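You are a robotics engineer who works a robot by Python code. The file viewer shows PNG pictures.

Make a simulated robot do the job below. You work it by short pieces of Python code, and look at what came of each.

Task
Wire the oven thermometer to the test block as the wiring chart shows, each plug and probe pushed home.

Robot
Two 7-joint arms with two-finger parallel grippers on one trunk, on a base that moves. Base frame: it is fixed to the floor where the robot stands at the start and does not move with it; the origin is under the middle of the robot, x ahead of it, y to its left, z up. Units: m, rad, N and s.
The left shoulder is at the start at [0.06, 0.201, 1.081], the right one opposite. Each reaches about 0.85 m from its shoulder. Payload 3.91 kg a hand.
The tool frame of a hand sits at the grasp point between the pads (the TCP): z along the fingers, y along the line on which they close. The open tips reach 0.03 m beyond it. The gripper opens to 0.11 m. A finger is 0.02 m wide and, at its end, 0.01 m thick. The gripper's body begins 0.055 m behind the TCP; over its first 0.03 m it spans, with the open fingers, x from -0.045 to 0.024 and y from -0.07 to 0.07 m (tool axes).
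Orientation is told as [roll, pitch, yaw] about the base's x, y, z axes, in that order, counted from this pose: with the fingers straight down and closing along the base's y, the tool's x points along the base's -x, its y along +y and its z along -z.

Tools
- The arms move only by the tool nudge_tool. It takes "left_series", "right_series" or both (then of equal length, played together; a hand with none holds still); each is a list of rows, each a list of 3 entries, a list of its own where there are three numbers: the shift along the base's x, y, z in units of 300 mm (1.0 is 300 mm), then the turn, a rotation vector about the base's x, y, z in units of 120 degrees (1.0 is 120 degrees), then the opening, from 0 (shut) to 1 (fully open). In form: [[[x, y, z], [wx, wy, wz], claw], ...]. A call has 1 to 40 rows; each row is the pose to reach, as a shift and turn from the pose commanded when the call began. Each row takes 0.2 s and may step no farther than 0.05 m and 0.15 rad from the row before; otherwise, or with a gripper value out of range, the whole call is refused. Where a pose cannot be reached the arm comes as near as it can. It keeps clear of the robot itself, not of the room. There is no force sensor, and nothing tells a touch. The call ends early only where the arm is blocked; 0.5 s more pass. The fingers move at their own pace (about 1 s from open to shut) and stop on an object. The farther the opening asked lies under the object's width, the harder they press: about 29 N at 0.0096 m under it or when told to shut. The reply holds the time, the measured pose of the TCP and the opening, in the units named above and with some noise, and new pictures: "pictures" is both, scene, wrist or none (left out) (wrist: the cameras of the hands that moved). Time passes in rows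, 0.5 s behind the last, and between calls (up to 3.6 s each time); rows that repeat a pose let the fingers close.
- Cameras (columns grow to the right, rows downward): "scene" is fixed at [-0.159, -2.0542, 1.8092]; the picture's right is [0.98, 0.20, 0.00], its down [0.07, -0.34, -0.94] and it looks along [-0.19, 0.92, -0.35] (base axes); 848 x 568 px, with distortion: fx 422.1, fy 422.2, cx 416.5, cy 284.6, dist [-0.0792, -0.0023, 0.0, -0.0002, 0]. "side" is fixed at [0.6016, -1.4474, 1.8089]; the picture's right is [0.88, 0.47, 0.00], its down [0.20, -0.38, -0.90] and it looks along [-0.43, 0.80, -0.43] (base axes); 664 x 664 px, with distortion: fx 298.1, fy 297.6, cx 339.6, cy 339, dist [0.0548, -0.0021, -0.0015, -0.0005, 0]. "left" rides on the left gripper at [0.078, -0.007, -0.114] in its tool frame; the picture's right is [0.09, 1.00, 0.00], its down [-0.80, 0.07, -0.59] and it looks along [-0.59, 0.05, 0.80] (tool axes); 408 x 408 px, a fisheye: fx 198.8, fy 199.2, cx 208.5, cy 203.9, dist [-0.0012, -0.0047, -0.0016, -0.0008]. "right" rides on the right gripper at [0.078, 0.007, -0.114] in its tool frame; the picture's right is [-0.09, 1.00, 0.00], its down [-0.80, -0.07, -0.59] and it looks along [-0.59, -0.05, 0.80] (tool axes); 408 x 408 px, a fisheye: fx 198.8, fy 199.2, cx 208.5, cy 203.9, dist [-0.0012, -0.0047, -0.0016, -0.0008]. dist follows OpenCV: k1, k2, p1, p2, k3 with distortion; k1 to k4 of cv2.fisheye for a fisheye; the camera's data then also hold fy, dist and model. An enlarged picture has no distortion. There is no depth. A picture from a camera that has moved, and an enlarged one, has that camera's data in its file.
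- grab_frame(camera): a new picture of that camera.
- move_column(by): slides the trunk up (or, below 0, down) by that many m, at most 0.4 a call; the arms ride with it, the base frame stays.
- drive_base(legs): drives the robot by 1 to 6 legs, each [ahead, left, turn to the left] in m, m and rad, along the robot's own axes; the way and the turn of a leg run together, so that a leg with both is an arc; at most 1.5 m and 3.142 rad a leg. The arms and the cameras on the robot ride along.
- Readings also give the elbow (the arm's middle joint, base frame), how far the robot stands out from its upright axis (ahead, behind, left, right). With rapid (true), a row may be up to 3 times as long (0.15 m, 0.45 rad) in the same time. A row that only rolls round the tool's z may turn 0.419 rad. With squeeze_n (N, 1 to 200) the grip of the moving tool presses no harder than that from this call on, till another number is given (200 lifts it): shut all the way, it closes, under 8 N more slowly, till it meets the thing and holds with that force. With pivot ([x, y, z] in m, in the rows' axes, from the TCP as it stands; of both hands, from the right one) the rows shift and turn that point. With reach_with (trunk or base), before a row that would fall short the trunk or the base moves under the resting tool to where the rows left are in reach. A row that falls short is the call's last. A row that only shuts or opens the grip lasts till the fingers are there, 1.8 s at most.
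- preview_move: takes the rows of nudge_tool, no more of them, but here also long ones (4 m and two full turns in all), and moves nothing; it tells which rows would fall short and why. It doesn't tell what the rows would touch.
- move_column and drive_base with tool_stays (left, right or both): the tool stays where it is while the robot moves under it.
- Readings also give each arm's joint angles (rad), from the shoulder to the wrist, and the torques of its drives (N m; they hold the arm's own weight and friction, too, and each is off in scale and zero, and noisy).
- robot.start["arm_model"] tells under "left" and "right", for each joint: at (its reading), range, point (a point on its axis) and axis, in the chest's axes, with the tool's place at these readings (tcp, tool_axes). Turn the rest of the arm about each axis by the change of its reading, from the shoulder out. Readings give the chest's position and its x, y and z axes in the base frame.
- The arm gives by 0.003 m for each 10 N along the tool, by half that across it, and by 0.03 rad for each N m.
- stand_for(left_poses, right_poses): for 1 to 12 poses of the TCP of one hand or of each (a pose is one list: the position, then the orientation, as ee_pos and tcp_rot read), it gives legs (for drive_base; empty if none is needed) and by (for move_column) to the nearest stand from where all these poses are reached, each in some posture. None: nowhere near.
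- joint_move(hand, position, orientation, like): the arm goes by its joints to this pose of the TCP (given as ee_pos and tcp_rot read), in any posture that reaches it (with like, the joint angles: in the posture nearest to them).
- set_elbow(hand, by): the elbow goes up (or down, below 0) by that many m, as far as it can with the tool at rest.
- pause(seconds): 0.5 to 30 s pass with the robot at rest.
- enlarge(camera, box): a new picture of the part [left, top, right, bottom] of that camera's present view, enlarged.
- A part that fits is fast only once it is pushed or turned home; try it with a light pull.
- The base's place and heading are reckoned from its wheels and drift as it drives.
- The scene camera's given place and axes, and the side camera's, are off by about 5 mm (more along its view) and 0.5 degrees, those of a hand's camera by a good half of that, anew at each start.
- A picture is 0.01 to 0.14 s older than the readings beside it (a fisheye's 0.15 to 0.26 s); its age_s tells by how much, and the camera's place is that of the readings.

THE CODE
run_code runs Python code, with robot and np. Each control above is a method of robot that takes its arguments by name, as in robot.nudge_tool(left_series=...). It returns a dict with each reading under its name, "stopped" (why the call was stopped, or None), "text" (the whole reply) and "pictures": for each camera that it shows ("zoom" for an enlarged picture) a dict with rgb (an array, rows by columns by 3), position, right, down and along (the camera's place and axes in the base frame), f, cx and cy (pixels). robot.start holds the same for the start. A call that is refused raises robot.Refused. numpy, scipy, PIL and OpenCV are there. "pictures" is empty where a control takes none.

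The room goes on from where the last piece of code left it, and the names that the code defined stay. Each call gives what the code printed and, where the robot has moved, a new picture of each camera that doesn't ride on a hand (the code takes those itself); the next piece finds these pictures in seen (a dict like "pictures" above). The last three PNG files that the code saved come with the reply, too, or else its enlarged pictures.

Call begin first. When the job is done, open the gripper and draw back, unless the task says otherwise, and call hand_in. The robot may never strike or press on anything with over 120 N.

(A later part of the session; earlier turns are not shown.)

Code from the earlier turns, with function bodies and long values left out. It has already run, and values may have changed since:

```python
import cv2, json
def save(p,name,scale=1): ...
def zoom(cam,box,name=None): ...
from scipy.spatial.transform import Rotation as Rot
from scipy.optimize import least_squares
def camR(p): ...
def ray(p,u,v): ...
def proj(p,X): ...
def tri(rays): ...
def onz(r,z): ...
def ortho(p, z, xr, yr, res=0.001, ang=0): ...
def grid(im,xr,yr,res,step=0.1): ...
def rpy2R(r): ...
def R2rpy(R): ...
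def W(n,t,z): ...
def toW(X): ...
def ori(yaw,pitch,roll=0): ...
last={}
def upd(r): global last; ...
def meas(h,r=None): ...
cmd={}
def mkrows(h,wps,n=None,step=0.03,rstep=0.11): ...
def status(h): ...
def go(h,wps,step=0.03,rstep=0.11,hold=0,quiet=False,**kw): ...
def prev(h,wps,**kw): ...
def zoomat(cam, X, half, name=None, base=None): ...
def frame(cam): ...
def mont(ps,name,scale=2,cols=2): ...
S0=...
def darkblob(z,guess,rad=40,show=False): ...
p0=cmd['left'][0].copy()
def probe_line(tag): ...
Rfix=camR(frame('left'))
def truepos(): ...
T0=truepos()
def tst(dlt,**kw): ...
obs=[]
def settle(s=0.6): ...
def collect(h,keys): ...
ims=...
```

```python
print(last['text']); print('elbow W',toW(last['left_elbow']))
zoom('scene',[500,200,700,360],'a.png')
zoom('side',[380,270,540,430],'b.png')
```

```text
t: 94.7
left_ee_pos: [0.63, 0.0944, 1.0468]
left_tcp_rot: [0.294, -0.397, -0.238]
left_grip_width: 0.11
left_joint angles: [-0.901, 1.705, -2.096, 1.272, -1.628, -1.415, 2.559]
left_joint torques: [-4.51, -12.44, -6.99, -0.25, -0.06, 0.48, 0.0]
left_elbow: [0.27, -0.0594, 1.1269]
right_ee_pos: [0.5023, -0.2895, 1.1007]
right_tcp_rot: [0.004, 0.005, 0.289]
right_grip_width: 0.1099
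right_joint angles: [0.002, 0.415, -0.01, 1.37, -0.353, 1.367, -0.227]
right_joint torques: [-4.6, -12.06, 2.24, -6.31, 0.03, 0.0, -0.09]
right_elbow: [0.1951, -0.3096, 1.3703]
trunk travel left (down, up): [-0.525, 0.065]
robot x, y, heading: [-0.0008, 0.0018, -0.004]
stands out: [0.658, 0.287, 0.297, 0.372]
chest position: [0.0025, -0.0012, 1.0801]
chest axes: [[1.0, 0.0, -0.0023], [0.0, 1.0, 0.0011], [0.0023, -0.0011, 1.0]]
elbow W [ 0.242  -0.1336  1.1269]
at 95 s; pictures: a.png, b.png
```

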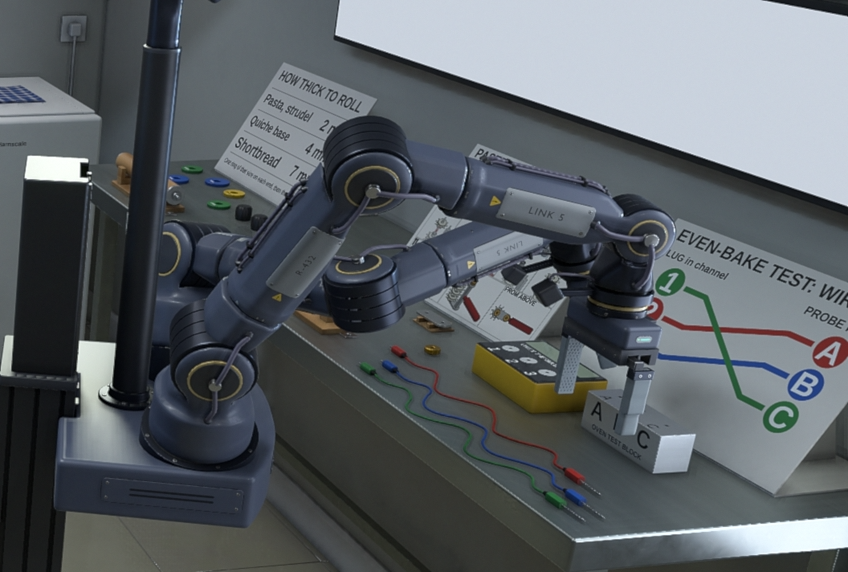

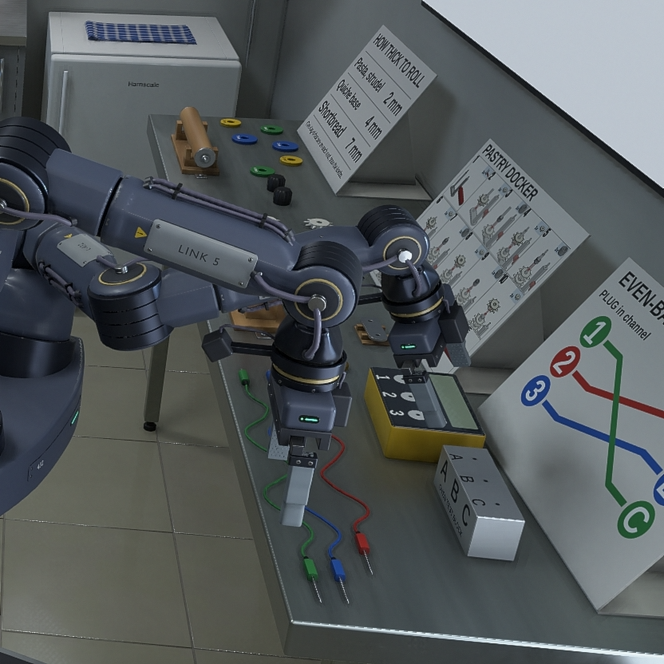

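```python
def sync(h,g=None):
    p,R=meas(h); cmd[h]=[p,R,cmd[h][2] if g is None else g]
def go(h,wps,step=0.03,rstep=0.11,hold=0,quiet=False,check=None,**kw):
    rows,end=mkrows(h,wps,step=step,rstep=rstep); rows+= [rows[-1]]*hold
    assert len(rows)<=40,len(rows)
    if check is None: check=np.linalg.norm(end[0]-cmd[h][0])>0.04 or np.linalg.norm(Rot.from_matrix(end[1]@cmd[h][1].T).as_rotvec())>0.15
    if check:
        t=robot.preview_move(**{h+'_series':rows})['text']
        if 'every row is in reach' not in t: raise RuntimeError(t)
    r=upd(robot.nudge_tool(**{h+'_series':rows},**kw)); cmd[h]=end
    p,R=meas(h)
    bad=np.linalg.norm(p-end[0])>0.015 or np.linalg.norm(Rot.from_matrix(R@end[1].T).as_rotvec())>0.06
    if r['stopped'] or bad:
        print('STOPPED/SHORT',r['stopped'],r['text']); status(h); sync(h); raise RuntimeError('short')
    if not quiet: status(h)
    return r
def jmove(h,p,R,like=None):
    kw={} if like is None else dict(like=list(map(float,like)))
    r=upd(robot.joint_move(hand=h,position=list(map(float,p)),orientation=list(map(float,R2rpy(R))),**kw))
    cmd[h]=[np.array(p,float),R,cmd[h][2]]; print(r['stopped']); status(h)
sync('left')
go('left',[(W(0.52,0.02,1.15),None,None)])
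jmove('left',W(0.42,0.25,1.17),ori(0,0),like=[0.02,0.2,-0.1,1.6,-0.33,1.4,0.25])
# own model
AM=robot.start['arm_model']
def fk(h,q,full=False):
    m=AM[h]; R=np.eye(3); t=np.zeros(3); pts=[]
    for i in range(7):
        a=np.array(m['axis'][i]); a=a/np.linalg.norm(a); c=np.array(m['point'][i])
        pts.append(R@c+t)
        Ri=Rot.from_rotvec(a*(q[i]-m['at'][i])).as_matrix()
        t=t+R@(c-Ri@c); R=R@Ri
    C=np.array(last['chest axes']).T; c0=np.array(last['chest position'])
    p=C@(R@np.array(m['tcp'])+t)+c0; Rt=C@R@np.array(m['tool_axes']).T
    return (p,Rt,[C@x+c0 for x in pts]) if full else (p,Rt)
def ik(h,p,R,q0,w=0.02):
    rg=np.array(AM[h]['range'])
    def f(q):
        a,B=fk(h,q); return np.r_[(a-p)*10,Rot.from_matrix(B@R.T).as_rotvec()*3,w*(q-q0)]
    s=least_squares(f,np.clip(q0,rg[:,0]+0.02,rg[:,1]-0.02),bounds=(rg[:,0]+0.01,rg[:,1]-0.01)); return s.x,np.linalg.norm(f(s.x)[:6])
for h in ('left','right'): print(fk(h,last[h+'_joint angles'])[0]-meas(h)[0])
qR=np.array(last['right_joint angles']); qL=np.array(last['left_joint angles'])
for nm,h,p,R,q0 in [('R grasp','right',W(0.515,0.22,0.9),ori(-90,45),qR),('R grasp g','right',W(0.43,0.16,0.9),ori(-90,45),qR),('R ins1','right',W(0.62,0.125,0.97),ori(0,-45),qR),('R ins3','right',W(0.62,0.02,0.97),ori(0,-45),qR),
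  ('L obs','left',W(0.64,0.22,1.04),ori(-90,-45),qL),('L obs2','left',W(0.60,0.2,1.04),ori(-70,-35),qL),('L grasp','left',W(0.53,-0.2,0.9),ori(90,45),qL),('L grasp g','left',W(0.465,-0.27,0.9),ori(90,45),qL),('L insA','left',W(0.67,-0.085,1.0),ori(0,-45),qL),('L insC','left',W(0.67,-0.185,1.0),ori(0,-45),qL),('R obs','right',W(0.68,-0.3,1.04),ori(90,-45),qR),('R obs2','right',W(0.63,-0.3,1.04),ori(70,-35),qR)]:
    q,e=ik(h,p,R,q0); print(nm,np.round(q,2),round(e,3),'elbow',toW(fk(h,q,True)[2][3]))
```

```text
left W [0.5226 0.02   1.1522] err mm [ 2.6003 -0.003   2.2   ] rot err [-0.0021  0.0001 -0.0028] grip 0.11 q [-1.12  1.5  -2.25  1.68 -1.87 -1.54  2.19]
None
left W [0.4193 0.25   1.1705] err mm [-0.726   0.0154  0.5   ] rot err [ 0.002 -0.    -0.001] grip 0.11 q [ 0.14 -0.11 -0.02  1.7  -0.35  1.5   0.13]
[-0.0003  0.0004  0.0012]
[-0.002   0.0003  0.0021]
R grasp [-0.7   1.46  0.12  0.87  0.49  0.76  1.67] 0.001 elbow [ 0.3022 -0.1012  1.1899]
R grasp g [-0.64  1.2   0.12  1.45  0.74  0.51  1.34] 0.0 elbow [ 0.2813 -0.1527  1.262 ]
R ins1 [-1.07  1.38 -0.43  0.93 -0.49  0.55  1.01] 0.001 elbow [ 0.226  -0.0143  1.2411]
R ins3 [-1.06  1.25 -0.61  1.25 -0.19  0.29  0.71] 0.001 elbow [ 0.2158 -0.0383  1.2785]
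L obs [ 0.82  0.75  0.56  1.02  0.09  1.41 -1.73] 0.0 elbow [0.336  0.3646 1.2554]
L obs2 [ 0.76  0.45  0.41  1.48  0.12  0.99 -1.46] 0.001 elbow [0.275  0.3371 1.3327]
L grasp [-0.13  1.01  0.08  1.5   0.73  0.46  1.35] 0.0 elbow [0.395  0.1216 1.2639]
L grasp g [-0.29  1.05  0.12  1.56  0.82  0.28  1.39] 0.0 elbow [0.379  0.0755 1.268 ]
L insA [-0.75  1.   -0.74  1.44 -0.52  0.33  1.06] 0.001 elbow [0.2818 0.0026 1.3196]
L insC [-0.63  1.1  -0.37  1.13 -0.87  0.65  1.32] 0.001 elbow [ 0.3157 -0.0026  1.2874]
R obs [ 0.01  1.39  0.4   0.04  0.03  1.77 -1.71] 0.636 elbow [ 0.3137 -0.3259  1.1374]
R obs2 [ 0.05  1.17  0.4   0.44 -0.11  1.5  -1.41] 0.001 elbow [ 0.2828 -0.3555  1.199 ]
at 102 s; pictures: scene, side
```

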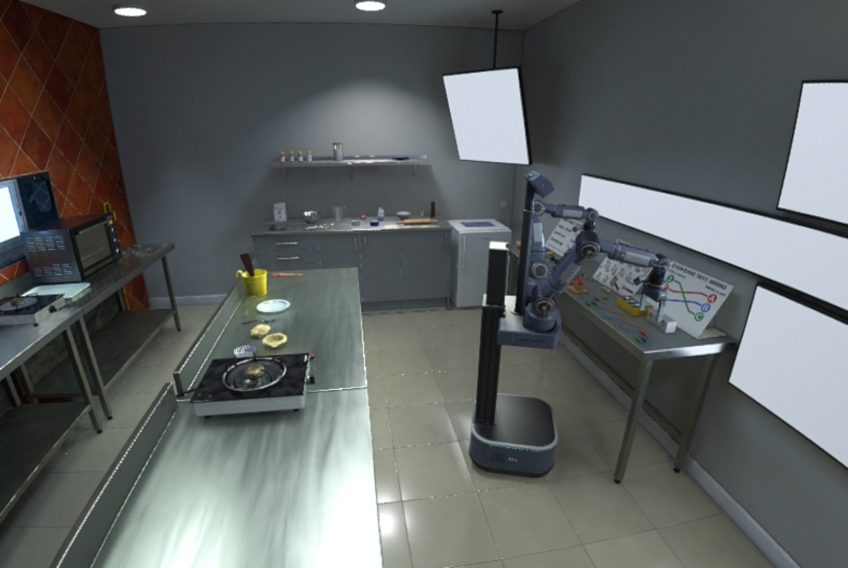

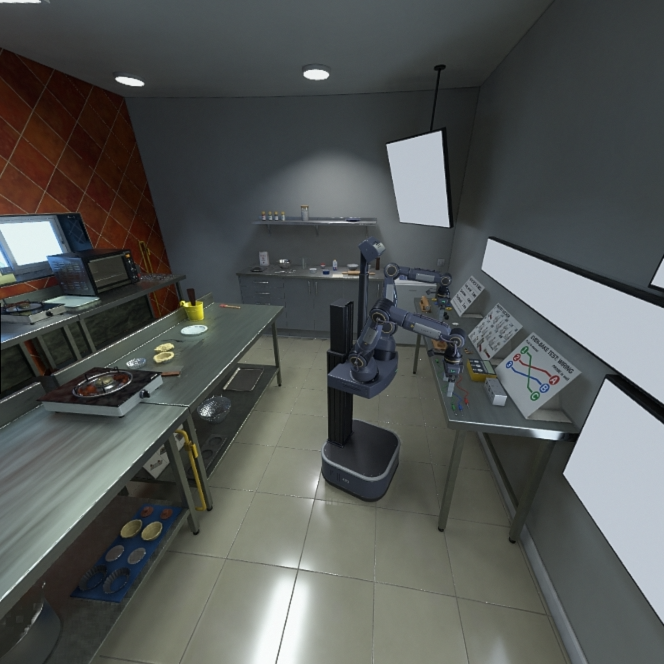

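```python
cases=[('R grasp','right',W(0.515,0.22,0.9),ori(-90,45),qR),('R grasp g','right',W(0.43,0.16,0.9),ori(-90,45),qR),('R ins1','right',W(0.62,0.125,0.97),ori(0,-45),qR),('R ins3','right',W(0.62,0.02,0.97),ori(0,-45),qR),
  ('L obs','left',W(0.64,0.22,1.04),ori(-90,-45),qL),('L grasp','left',W(0.53,-0.2,0.9),ori(90,45),qL),('L grasp g','left',W(0.465,-0.27,0.9),ori(90,45),qL),('L insA','left',W(0.67,-0.085,1.0),ori(0,-45),qL),('L insC','left',W(0.67,-0.185,1.0),ori(0,-45),qL),('R obs2','right',W(0.63,-0.3,1.04),ori(70,-35),qR)]
for dz in (-0.12,-0.2):
    print(dz)
    for nm,h,p,R,q0 in cases:
        q,e=ik(h,p-np.array([0,0,dz]),R,q0); print(nm,np.round(q,2),round(e,3),'elbow',toW(fk(h,q,True)[2][3])+[0,0,dz])
```

```text
-0.12
R grasp [-0.76  1.28  0.1   0.84  0.43  0.92  1.86] 0.001 elbow [ 0.2767 -0.1081  1.1288]
R grasp g [-0.75  0.97  0.05  1.43  0.63  0.7   1.62] 0.0 elbow [ 0.2286 -0.1599  1.2068]
R ins1 [-1.01  1.22 -0.22  0.79 -0.59  0.83  0.89] 0.0 elbow [ 0.2235 -0.0534  1.1625]
R ins3 [-0.93  1.01 -0.3   1.13 -0.58  0.61  0.82] 0.001 elbow [ 0.2082 -0.1107  1.2099]
L obs [ 0.69  0.66  0.5   0.79  0.15  1.67 -1.59] 0.0 elbow [0.3296 0.3376 1.1677]
L grasp [-0.28  0.78 -0.02  1.47  0.59  0.65  1.65] 0.0 elbow [0.3412 0.1311 1.2095]
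L grasp g [-0.48  0.82 -0.04  1.53  0.65  0.51  1.75] 0.0 elbow [0.3165 0.0873 1.2188]
L insA [-0.48  0.71 -0.17  1.29 -0.96  0.77  1.13] 0.0 elbow [0.3008 0.1114 1.2371]
L insC [-0.61  0.96 -0.21  0.96 -0.83  0.91  1.09] 0.0 elbow [0.3096 0.034  1.1994]
R obs2 [-0.09  1.18  0.31  0.04 -0.05  1.81 -1.33] 0.159 elbow [ 0.2946 -0.3154  1.0921]
-0.2
R grasp [-0.79  1.22  0.12  0.71  0.36  1.08  2.  ] 0.001 elbow [ 0.2642 -0.1092  1.0685]
R grasp g [-0.8   0.86  0.04  1.33  0.54  0.86  1.8 ] 0.0 elbow [ 0.2008 -0.1679  1.1514]
R ins1 [-1.    1.21 -0.16  0.55 -0.57  1.05  0.75] 0.0 elbow [ 0.225  -0.0593  1.0853]
R ins3 [-0.88  0.94 -0.15  0.96 -0.62  0.84  0.73] 0.0 elbow [ 0.2049 -0.1339  1.1406]
L obs [ 0.56  0.7   0.5   0.44  0.13  1.92 -1.45] 0.001 elbow [0.3491 0.3127 1.0845]
L grasp [-0.34  0.68 -0.04  1.38  0.48  0.81  1.85] 0.0 elbow [0.3135 0.1416 1.1537]
L grasp g [ 1.96 -1.14  1.82  1.44  1.56  1.29  1.55] 0.001 elbow [ 0.1657 -0.067   1.1114]
L insA [-0.49  0.67 -0.11  1.11 -0.86  0.96  0.94] 0.0 elbow [0.292  0.1215 1.165 ]
L insC [-0.62  0.94 -0.18  0.74 -0.76  1.11  0.92] 0.0 elbow [0.3059 0.0361 1.1236]
R obs2 [-0.13  1.08  0.32  0.04 -0.04  1.85 -1.26] 0.441 elbow [ 0.2789 -0.3114  1.0456]
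at 102 s; pictures: none, as the robot has not moved
```

```python
go('left',[(W(0.36,0.42,1.24),ori(-20,0),None)])
go('right',[(W(0.42,-0.35,1.20),ori(0,0),None)])
r=upd(robot.move_column(by=-0.12)); print(r['stopped'],r['chest position'])
for h in cmd: cmd[h][0]=cmd[h][0]+np.array([0,0,-0.12]); status(h)
ims=[]
for p,y,pt in [((0.60,-0.14,1.04),0,-20),((0.60,-0.22,1.05),45,-25),((0.60,-0.02,1.04),-45,-15),((0.60,0.07,1.03),0,-40),((0.58,0.07,1.04),-75,10),((0.58,0.03,1.05),-20,0)]:
    try:
        go('right',[(W(*p),ori(y,pt),1.0)],hold=1)
        ims+=collect('right','123ABC')
    except RuntimeError as e: print(p,e)
mont(ims,'a.png',scale=0.5,cols=7)
```

```text
left W [0.3619 0.4214 1.2401] err mm [1.8787 1.3732 0.1   ] rot err [ 0.0015 -0.0016  0.0041] grip 0.11 q [ 0.26 -0.2  -0.38  1.37 -0.36  1.72 -0.79]
right W [ 0.4185 -0.3491  1.1965] err mm [-1.5255  0.8695 -3.5   ] rot err [0.003 0.005 0.001] grip 0.1099 q [-0.19  0.42  0.04  1.15 -0.36  1.65 -0.07]
None [0.0006, 0.0002, 0.961]
left W [0.3618 0.4197 1.1219] err mm [ 1.8078 -0.2746  1.9   ] rot err [ 0.0015 -0.0016  0.0041] grip 0.11 q [ 0.27 -0.2  -0.37  1.37 -0.35  1.72 -0.79]
right W [ 0.4183 -0.3498  1.0765] err mm [-1.7243  0.1984 -3.5   ] rot err [0.003 0.005 0.001] grip 0.1099 q [-0.19  0.42  0.04  1.15 -0.35  1.65 -0.08]
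right W [ 0.5998 -0.1363  1.0351] err mm [-0.201   3.7365 -4.9   ] rot err [ 0.0028  0.0031 -0.004 ] grip 0.1099 q [-0.52  0.88  0.06  0.82 -0.44  1.3   0.31]
right ['2', '3', 'A', 'B', 'C']
right W [ 0.5998 -0.2188  1.0466] err mm [-0.2303  1.2479 -3.4   ] rot err [ 0.0039 -0.0027 -0.002 ] grip 0.1099 q [-0.18  0.84  0.34  0.76 -0.3   1.36 -0.69]
right ['A', 'B', 'C']
(0.6, -0.02, 1.04) right hand would fall short: row 14, 15, 16 (row 14: joint 4 at its end (1 is at the shoulder); short by 0.003 m and 0.017 rad; the last pose is in reach with the trunk moved by 0.05 m; with reach_with the robot looks for a place from which the rows are in reach)
right W [0.5967 0.0711 1.0265] err mm [-3.3453  1.0675 -3.5   ] rot err [ 0.0031  0.0001 -0.0014] grip 0.1099 q [-0.94  1.02 -0.1   0.9  -0.61  0.95  0.78]
right ['1', '2', '3', 'A', 'B']
(0.58, 0.07, 1.04) right hand would fall short: row 7, 8, 9, 10, 11, 12, 13, 14, 15 (row 7: joint 4 at its end (1 is at the shoulder); short by 0.002 m and 0.052 rad; the last pose is in reach with the trunk moved by 0.15 m; with reach_with the robot looks for a place from which the rows are in reach)
(0.58, 0.03, 1.05) right hand would fall short: row 6, 7, 8, 9 (row 6: joint 4 at its end (1 is at the shoulder); short by 0.005 m and 0.105 rad; the last pose is in reach with the trunk moved by 0.15 m; with reach_with the robot looks for a place from which the rows are in reach)
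at 118 s; pictures: scene, side, a.png
```

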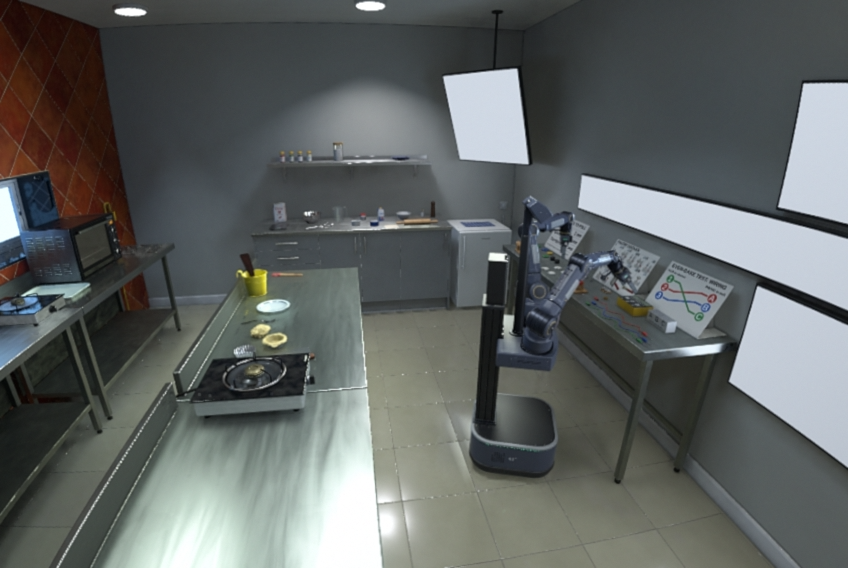

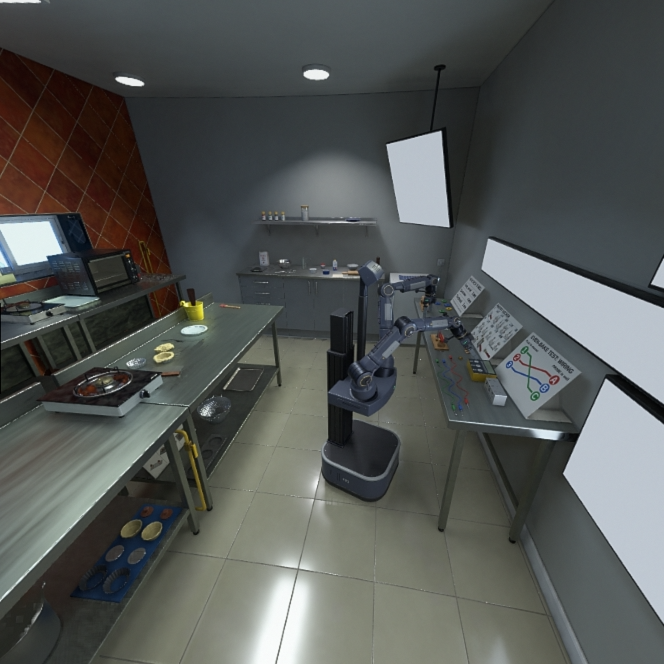

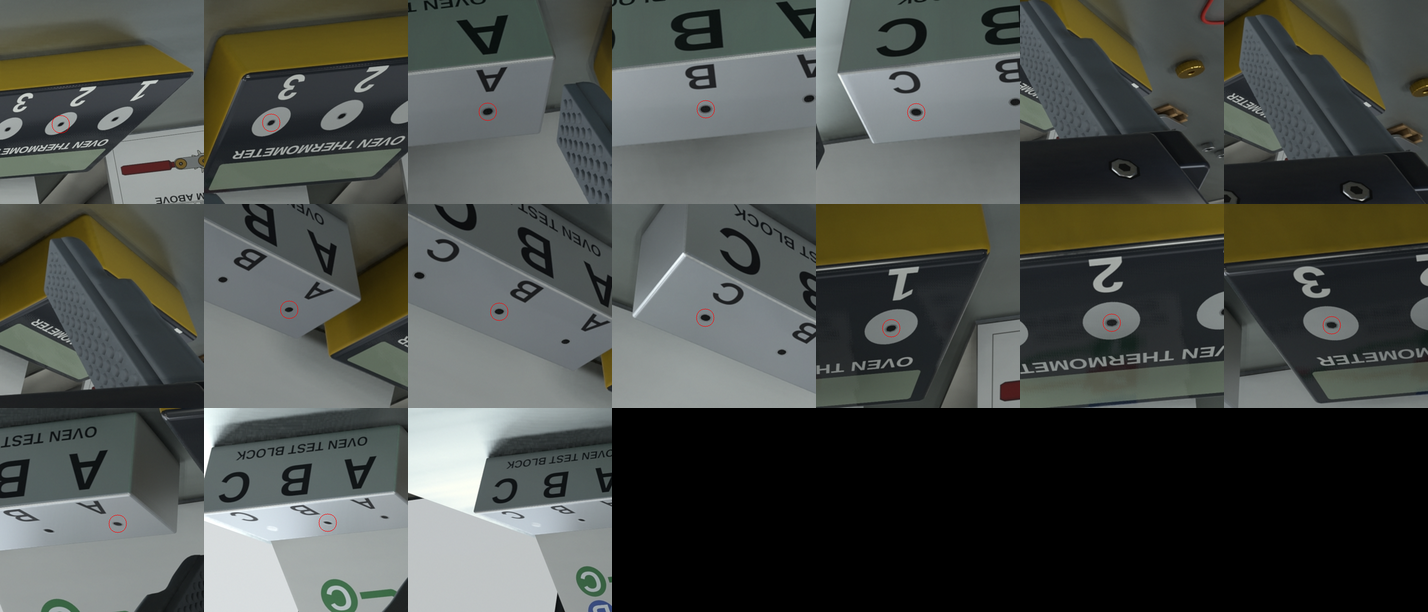

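```python
ims=[]
for p,y,pt in [((0.53,0.05,1.02),-40,-20),((0.50,0.05,1.0),-90,10),((0.51,0.12,0.99),-90,30)]:
    try:
        go('right',[(W(*p),ori(y,pt),1.0)],hold=1)
        ims+=collect('right','123ABC')
    except RuntimeError as e: print(p,e)
mont(ims,'a.png',scale=0.5,cols=7)
HE0={}
for h in ('left','right'):
    T=[(o['tcp'][1].T@(o['cam'][0]-o['tcp'][0]),o['tcp'][1].T@o['cam'][1]) for o in obs if o['h']==h]
    U,_,Vt=np.linalg.svd(np.mean([t[1] for t in T],0))
    HE0[h]=(np.mean([t[0] for t in T],0),U@Vt); print(h,HE0[h][0],np.std([t[0] for t in T],0))
def bundle():
    keys='123ABC'; N=len(obs)
    def unpack(x):
        he={h:(HE0[h][0]+x[6*i:6*i+3],HE0[h][1]@Rot.from_rotvec(x[6*i+3:6*i+6]).as_matrix()) for i,h in enumerate(('left','right'))}
        S={k:S0[k]+x[12+3*i:15+3*i] for i,k in enumerate(keys)}
        return he,S,x[30:].reshape(N,6)
    def res(x):
        he,S,D=unpack(x); r=[x[0:3]/0.003,x[3:6]/0.006,x[6:9]/0.003,x[9:12]/0.006]
        for o,d in zip(obs,D):
            p=o['tcp'][0]+d[:3]; R=Rot.from_rotvec(d[3:]).as_matrix()@o['tcp'][1]
            c=p+R@he[o['h']][0]; Rc=R@he[o['h']][1]
            r+=[d[:3]/0.001,d[3:]/0.003]
            for k,dc in o['pts']:
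                v=Rc.T@(S[k]-c); v/=np.linalg.norm(v); r.append((v-dc)/0.0008)
        return np.concatenate(r)
    s=least_squares(res,np.zeros(30+6*N),loss='soft_l1',x_scale=0.001)
    he,S,D=unpack(s.x); cov=np.linalg.inv(s.jac.T@s.jac)
    print('he',s.x[:12].reshape(4,3)*1000,'\nsd',np.sqrt(np.diag(cov))[:12].reshape(4,3)*1000)
    for k in keys: print(k,toW(S[k]))
    for o,d in zip(obs,D):
        p=o['tcp'][0]+d[:3]; R=Rot.from_rotvec(d[3:]).as_matrix()@o['tcp'][1]; c=p+R@he[o['h']][0]; Rc=R@he[o['h']][1]
        print(o['h'],np.round(toW(d[:3])*1000,1),np.round(d[3:]*1000,1),[(k,round(1000*float(np.linalg.norm(Rc.T@(S[k]-c)/np.linalg.norm(S[k]-c)-dc)),1)) for k,dc in o['pts']])
    return he,S
obs[2]['pts']=[x for x in obs[2]['pts'] if x[0]!='C']; obs[4]['pts']=[x for x in obs[4]['pts'] if x[0]!='A']; obs[6]['pts']=[x for x in obs[6]['pts'] if x[0]!='C']
HE,S=bundle()
```

```text
right W [0.5287 0.0508 1.0169] err mm [-1.2906  0.8317 -3.1   ] rot err [-0.0012 -0.0029  0.0005] grip 0.1099 q [-0.98  1.12 -0.18  0.66 -0.4   1.54  1.29]
right ['1', '3']
right W [0.4988 0.0509 0.9964] err mm [-1.1945  0.9288 -3.6   ] rot err [ 0.0005 -0.002  -0.0015] grip 0.1099 q [-0.84  1.   -0.12  0.83  0.01  1.47  2.06]
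right ['1', '2', '3']
right W [0.5076 0.1225 0.986 ] err mm [-2.4109  2.4807 -4.    ] rot err [ 0.0024 -0.0017 -0.0002] grip 0.1099 q [-0.77  1.04  0.02  0.86  0.21  1.23  2.01]
right ['1']
left [ 0.0788 -0.0067 -0.1147] [0.0008 0.0012 0.0013]
right [ 0.0791  0.0067 -0.1132] [0.0006 0.0014 0.0008]
he [[-3.928   0.569   1.3185]
 [ 0.8746  1.6825 -6.0144]
 [ 0.9331  1.4292 -3.0389]
 [ 0.486  11.4186  3.113 ]] 
sd [[1.1328 0.9443 1.2036]
 [3.6843 2.8638 2.8898]
 [1.1866 1.1494 1.2612]
 [3.7499 3.6283 3.2766]]
1 [0.646  0.1244 0.9262]
2 [0.6462 0.0743 0.9263]
3 [0.6463 0.0243 0.9263]
A [ 0.6919 -0.0846  0.9315]
B [ 0.6931 -0.1346  0.9313]
C [ 0.6942 -0.1844  0.9315]
left [ 1.1 -0.1  0.2] [ 0.9 -0.5  0. ] [('1', 0.2), ('2', 0.2), ('3', 0.1), ('A', 0.3), ('B', 0.1), ('C', 0.3)]
left [ 0.4  0.5 -0.6] [-0.5 -0.3  1.3] [('1', 0.2), ('2', 0.1), ('3', 0.2), ('A', 0.1), ('B', 0.1)]
left [-0.9  0.1 -0.3] [ 0.4  1.  -1. ] [('1', 0.1), ('2', 0.2), ('3', 0.1), ('B', 0.0)]
left [-0.3  0.3  0.2] [-0.1  0.2 -0.1] [('1', 0.2), ('2', 0.3), ('3', 0.3)]
left [-0.1  0.5  0.2] [0.2 0.1 1. ] [('1', 0.2), ('2', 0.4), ('3', 0.2), ('C', 0.1)]
left [ 0.1  0.4 -0.5] [0.1 0.2 0. ] [('1', 0.1), ('2', 0.2), ('3', 0.3), ('B', 0.3), ('C', 0.2)]
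left [-0.5 -0.8  0.7] [ 0.2  0.5 -0.8] [('2', 0.2), ('3', 0.1), ('A', 0.1), ('B', 0.3)]
right [ 0.6 -0.2  0.4] [ 0.2 -0.9 -0.1] [('2', 0.2), ('3', 0.2), ('A', 0.1), ('B', 0.0), ('C', 0.0)]
right [-0.5  0.1 -0.6] [-0.4  0.8  0. ] [('A', 0.1), ('B', 0.1), ('C', 0.2)]
right [-0.2 -0.2 -0.4] [-0.6  0.2  0.5] [('1', 0.0), ('2', 0.2), ('3', 0.1), ('A', 0.1), ('B', 0.1)]
right [-0.  -0.3 -0.3] [ 0.   0.3 -0.6] [('1', 0.1), ('3', 0.1)]
right [-0.1 -0.5  0.6] [-0.3 -0.8 -0.3] [('1', 0.3), ('2', 0.2), ('3', 0.2)]
right [0.7 0.1 0.4] [ 0.3 -0.8  0.1] [('1', 0.1)]
at 125 s; pictures: scene, side, a.png
```

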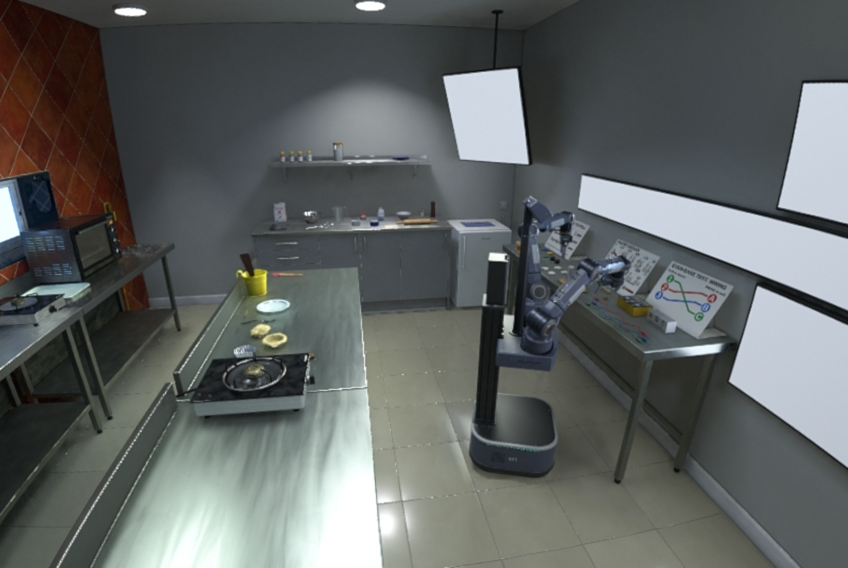

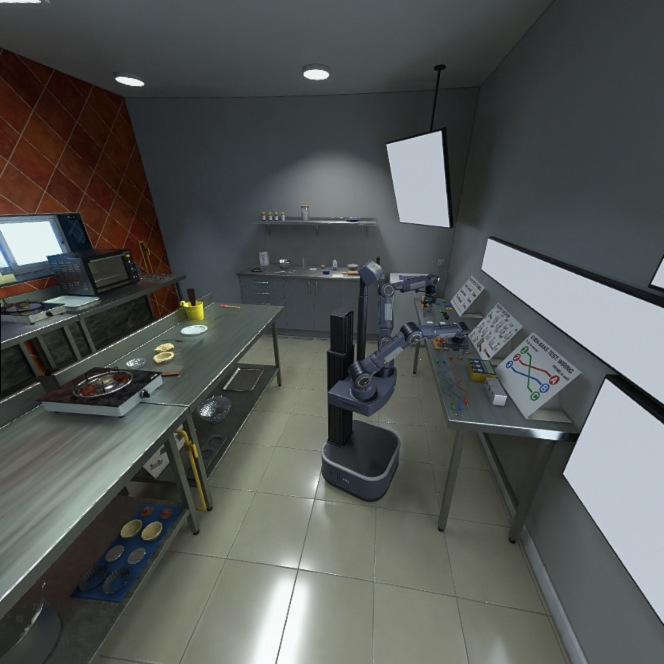

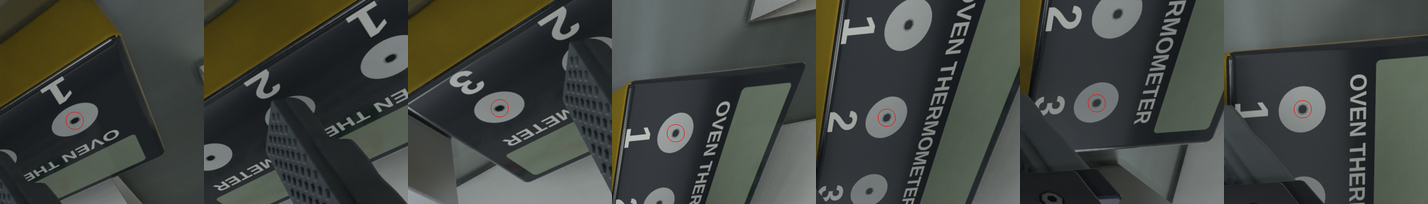

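```python
def fix(p):
    h=p['hand']; pt,Rt=p['tcp']
    Rt2=camR(p)@HE0[h][1].T; pt2=np.array(p['position'])-Rt2@HE0[h][0]
    Rm=Rot.from_matrix([Rt,Rt2]).mean().as_matrix(); pm=(pt+pt2)/2
    q=dict(p); q['position']=pm+Rm@HE[h][0]; q['right'],q['down'],q['along']=(Rm@HE[h][1]).T; q['tcp']=(pm,Rm); q['fixed']=True
    return q
def fr(h): return fix(frame(h))
def zm(h,X,half=34,base=None):
    return fix(zoomat(h,X,half,base=base or fr(h)))
def rot180(im): return np.ascontiguousarray(im[::-1,::-1])
def mark(p,pts,col=(255,255,0),r=3):
    im=(p['rgb']).copy()
    for X in pts:
        u,v=proj(p,X); cv2.circle(im,(int(round(u*16)),int(round(v*16))),r*16,col,1,cv2.LINE_AA,4)
    return im
go('right',[(W(0.517,0.19,0.95),ori(-90,45),0.3)],hold=1)
go('left',[(W(0.43,0.36,1.05),ori(-55,-20),0.0)],hold=1)
settle()
f=fr('right'); zr=zm('right',W(0.518,0.245,0.882),base=f)
g=fr('left'); zl=zm('left',W(0.518,0.23,0.90),45,base=g)
mont([f,zr,g,zl],'a.png')
```

```text
right W [0.513  0.1923 0.9439] err mm [-3.9547  2.3065 -6.1   ] rot err [ 0.0006 -0.0007 -0.0039] grip 0.0331 q [-0.7   1.16  0.19  0.9   0.32  0.96  1.92]
left W [0.4302 0.3619 1.0503] err mm [0.2065 1.9187 0.3   ] rot err [0.0012 0.0054 0.0006] grip 0.0002 q [ 0.16 -0.13 -0.53  1.56  0.01  1.41 -1.42]
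at 129 s; pictures: scene, side, a.png
```

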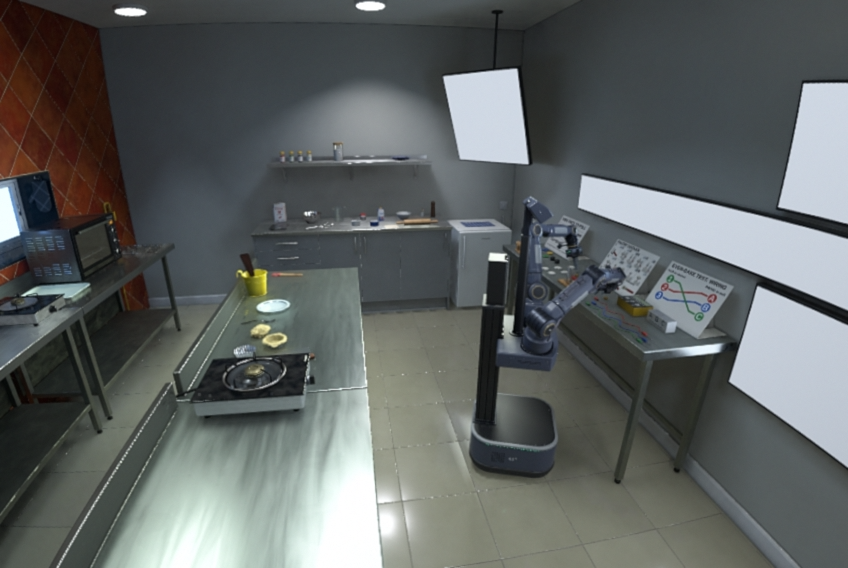

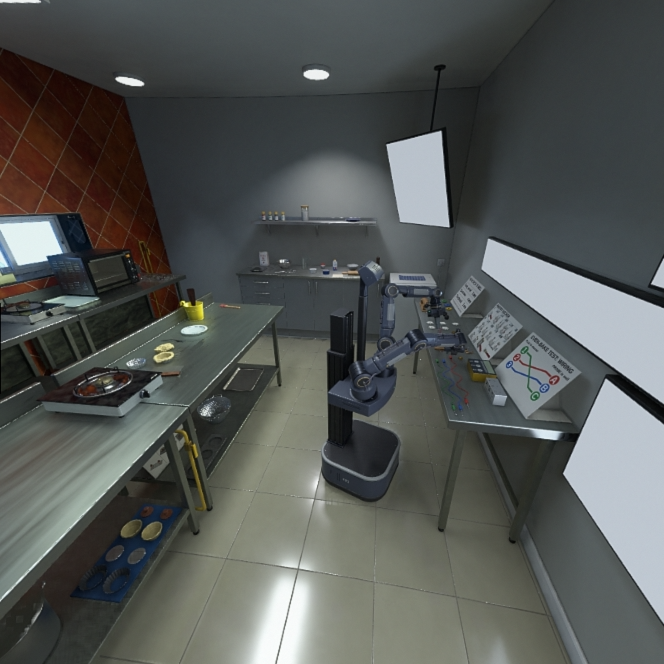

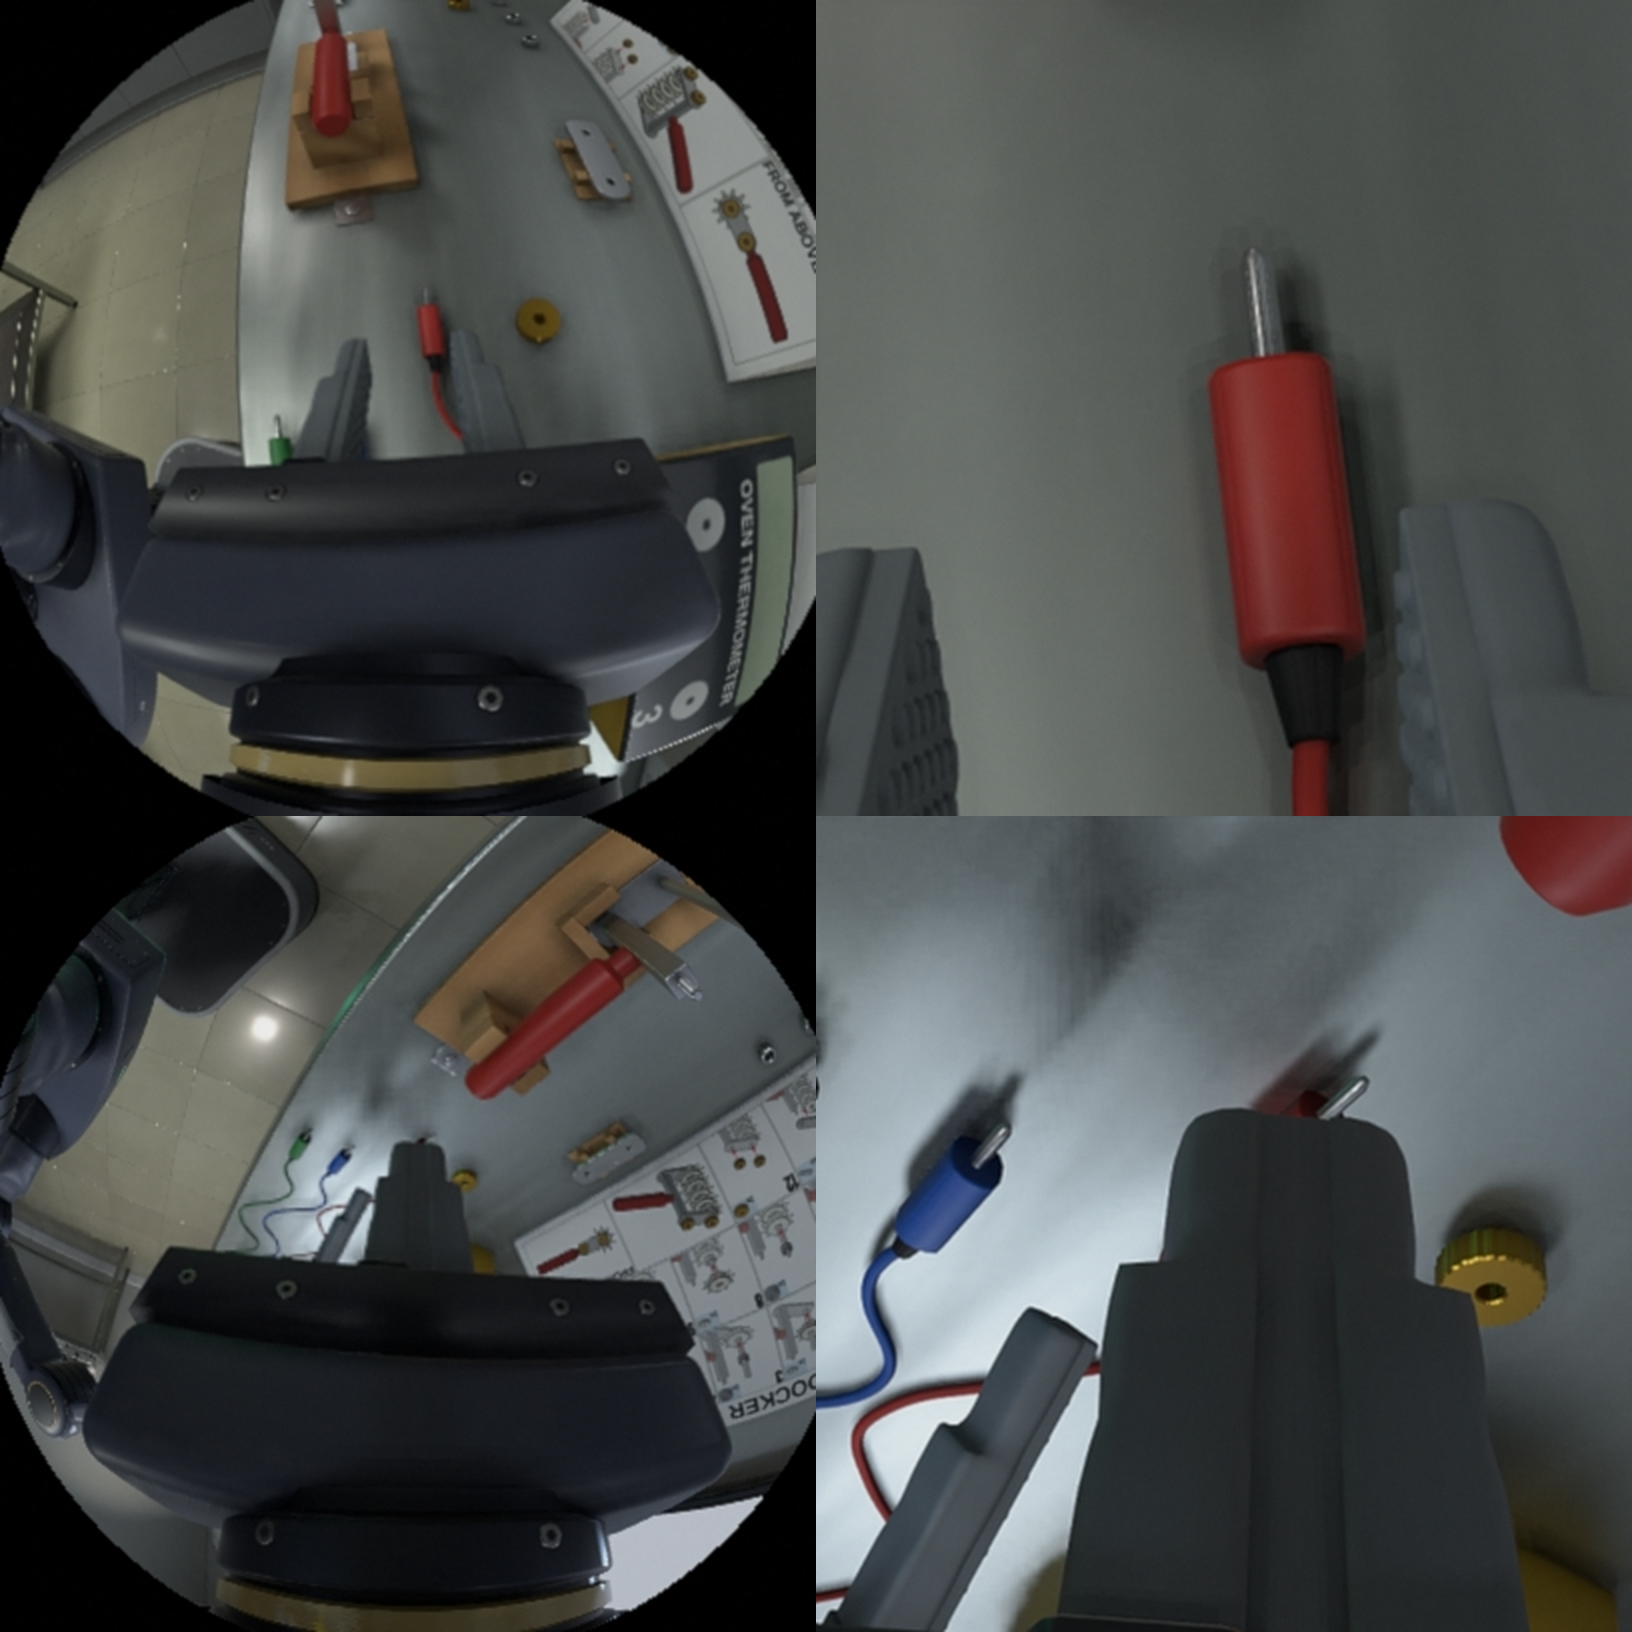

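```python
go('left',[(W(0.40,0.31,1.0),ori(-35,-30),1.0)],hold=4)
settle()
g=fr('left'); zl=zm('left',W(0.518,0.23,0.90),40,base=g); zr=zm('right',W(0.518,0.235,0.882),40)
pt,Rt=zr['tcp']
def toolpts(pt,Rt,w,xs=0.01,z=0.03): return [pt+Rt@np.array([x,y,z]) for x in(-xs,xs) for y in(-w/2,w/2)]
w=last['right_grip_width']
mont([g,mark(zl,toolpts(pt,Rt,w)),mark(zr,toolpts(pt,Rt,w))],'a.png')
```

```text
left W [0.4005 0.3118 0.9997] err mm [ 0.5444  1.7784 -0.3   ] rot err [-0.0004  0.001   0.0024] grip 0.1099 q [ 0.22 -0.37 -0.43  1.99  0.03  0.99 -1.08]
at 132 s; pictures: scene, side, a.png
```

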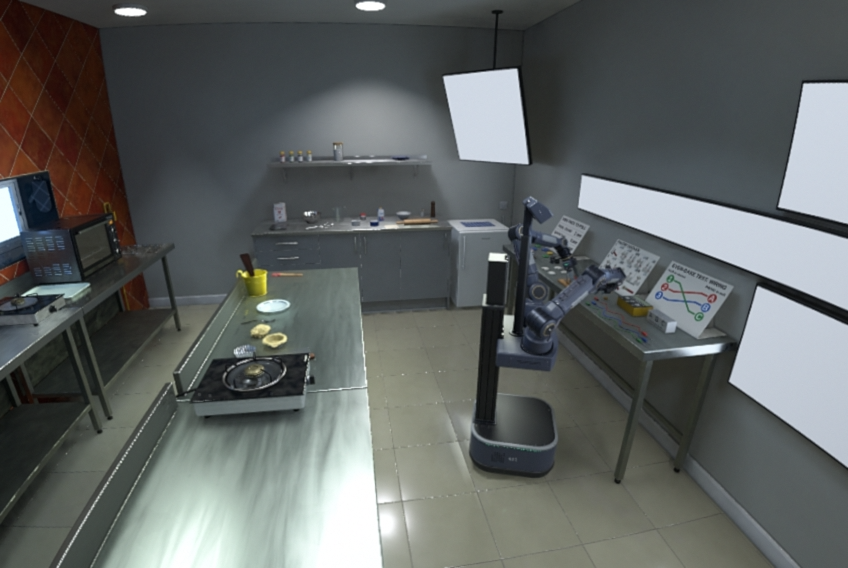

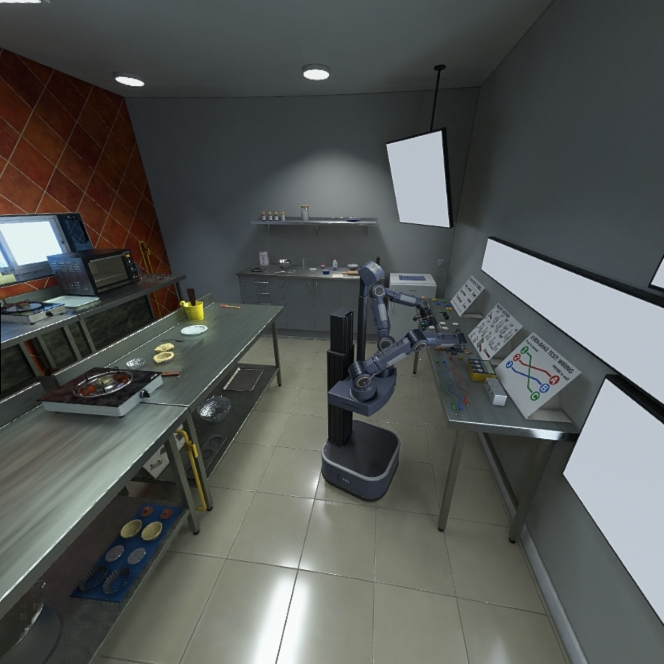

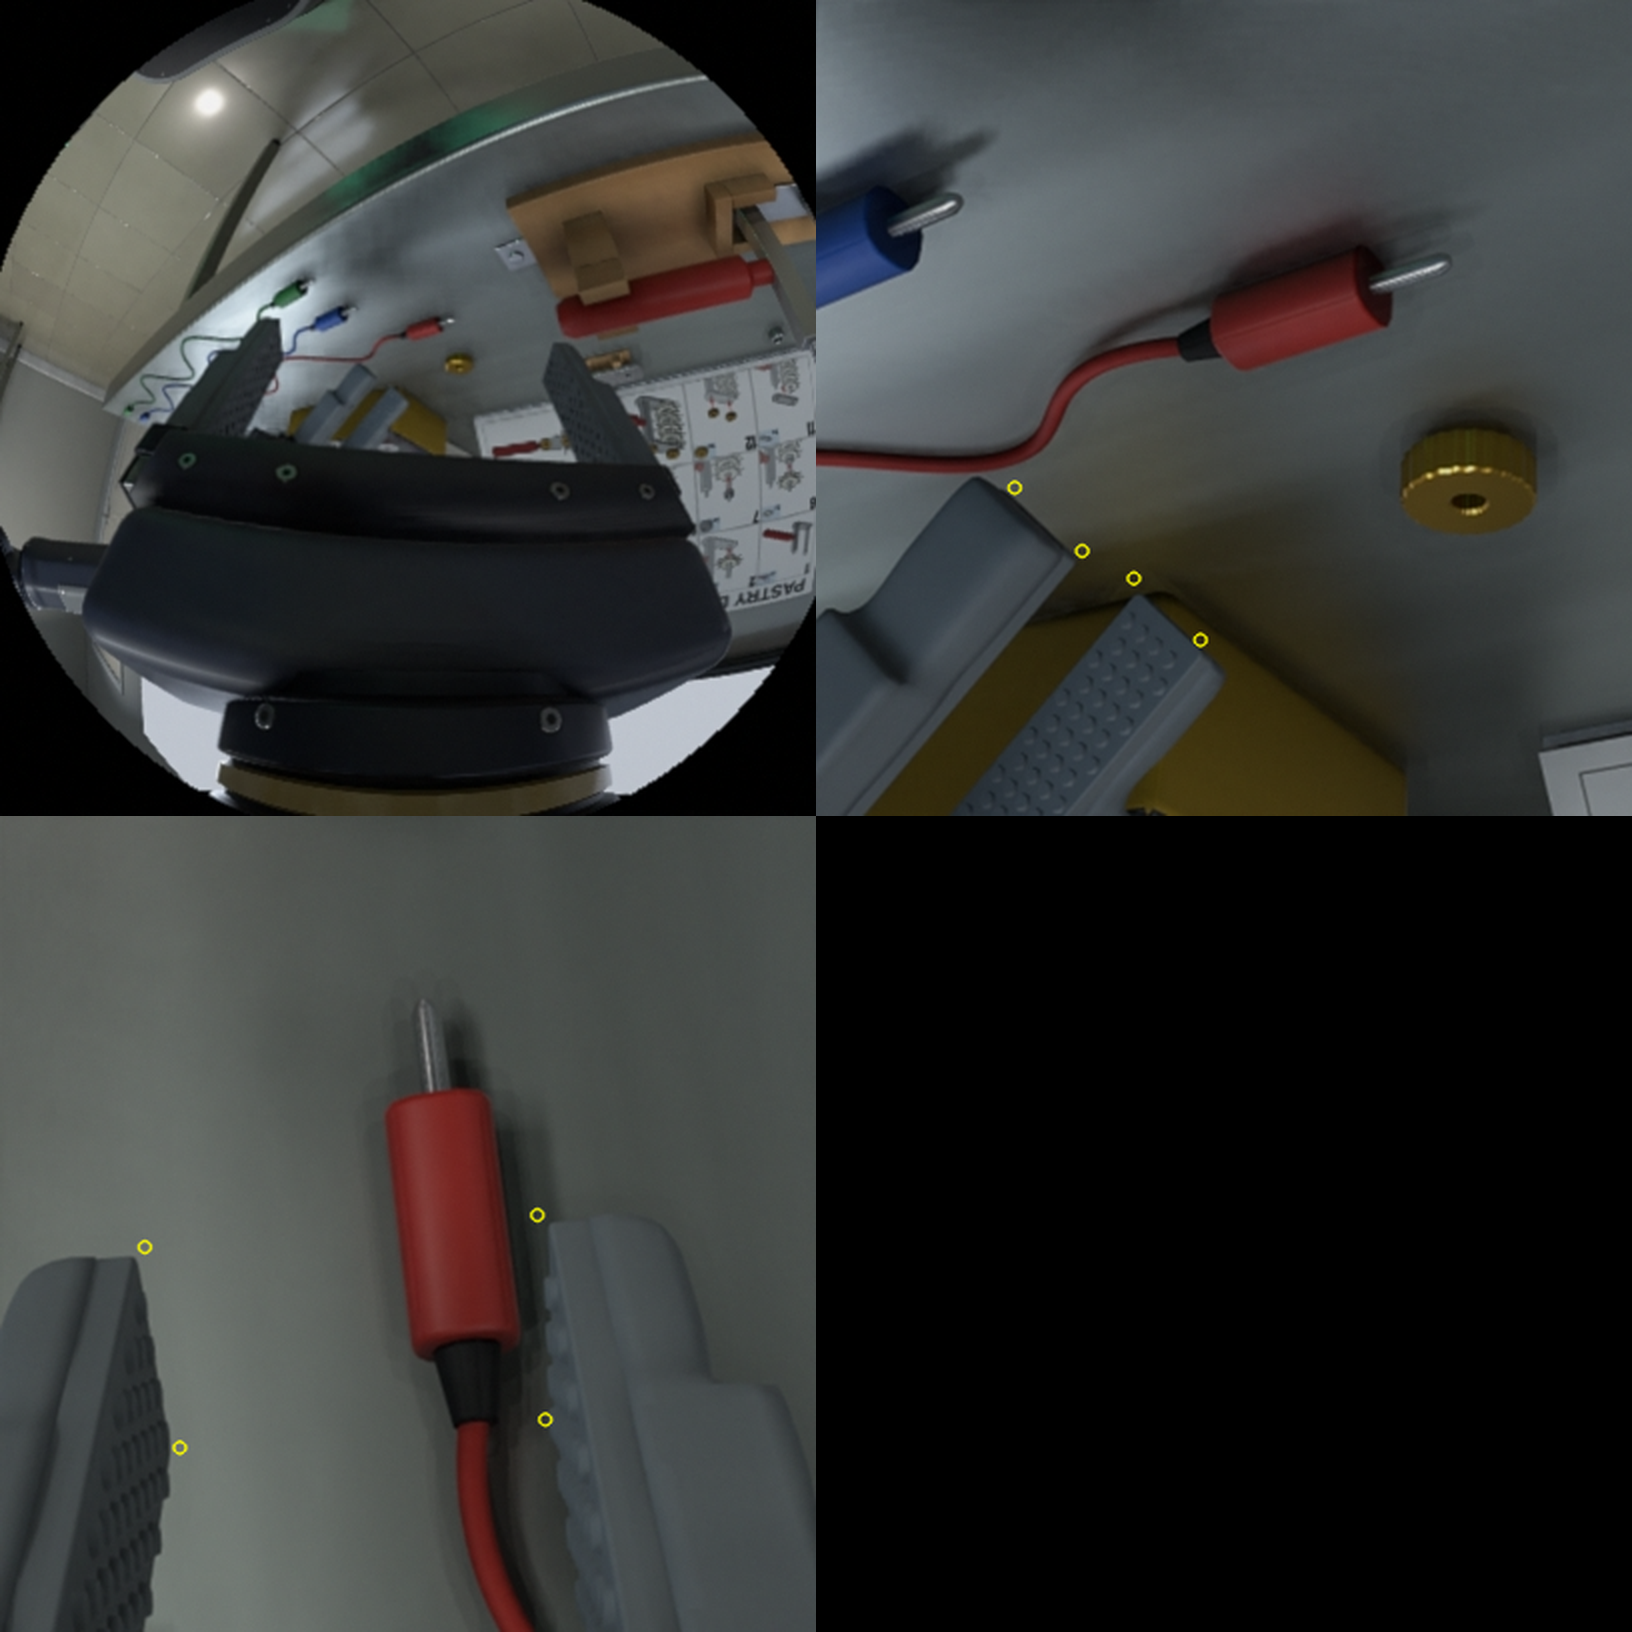

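```python
def px(x,y,cols=2,scale=2):
    w=408*scale; return ((x%w+0.5)/scale-0.5,(y%w+0.5)/scale-0.5)
def T2(pa,a,pb,b):
    X,e=tri([ray(pa,*px(*a)),ray(pb,*px(*b))]); print(toW(X),e*1000); return X
tip=T2(zl,(1451,261),zr,(423,997)); boot=T2(zl,(1180,347),zr,(476,1422))
c1=T2(zl,(1199,651),zr,(550,1222)); print('corner in tool',Rt.T@(c1-pt))
c2=T2(zl,(1075,562),zr,(135,1258)); print('corner in tool',Rt.T@(c2-pt))
d=toW(tip-boot); print(d,np.linalg.norm(d),np.degrees(np.arctan2(-d[0],d[1])))
zc_=tip[2]/2+boot[2]/2
for nm,a in dict(frontL=(386,1112),frontR=(489,1102),backL=(413,1345),backR=(519,1335),tip=(423,997),boot=(476,1422)).items(): print(nm,toW(onz(ray(zr,*px(*a)),zc_)))
print('pinbase',toW(onz(ray(zl,*px(1373,284)),zc_)))
print(toW(pt))
```

```text
[0.5223 0.2666 0.8766] [0.5643 0.5643]
[0.5241 0.2155 0.8767] [0.0188 0.0188]
[0.5307 0.219  0.9317] [0.2111 0.2111]
corner in tool [0.0102 0.0176 0.0284]
[0.4962 0.219  0.932 ] [0.3633 0.3633]
corner in tool [ 0.0103 -0.0169  0.0279]
[-0.0018  0.051  -0.0001] 0.05107386780282322 1.9770483108410475
frontL [0.5167 0.2526 0.8767]
frontR [0.5285 0.2527 0.8767]
backL [0.5177 0.2249 0.8767]
backR [0.5296 0.2251 0.8767]
tip [0.5219 0.266  0.8767]
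boot [0.5241 0.2155 0.8767]
pinbase [0.5228 0.2531 0.8767]
[0.5129 0.1919 0.9445]
at 132 s; pictures: none, as the robot has not moved
```

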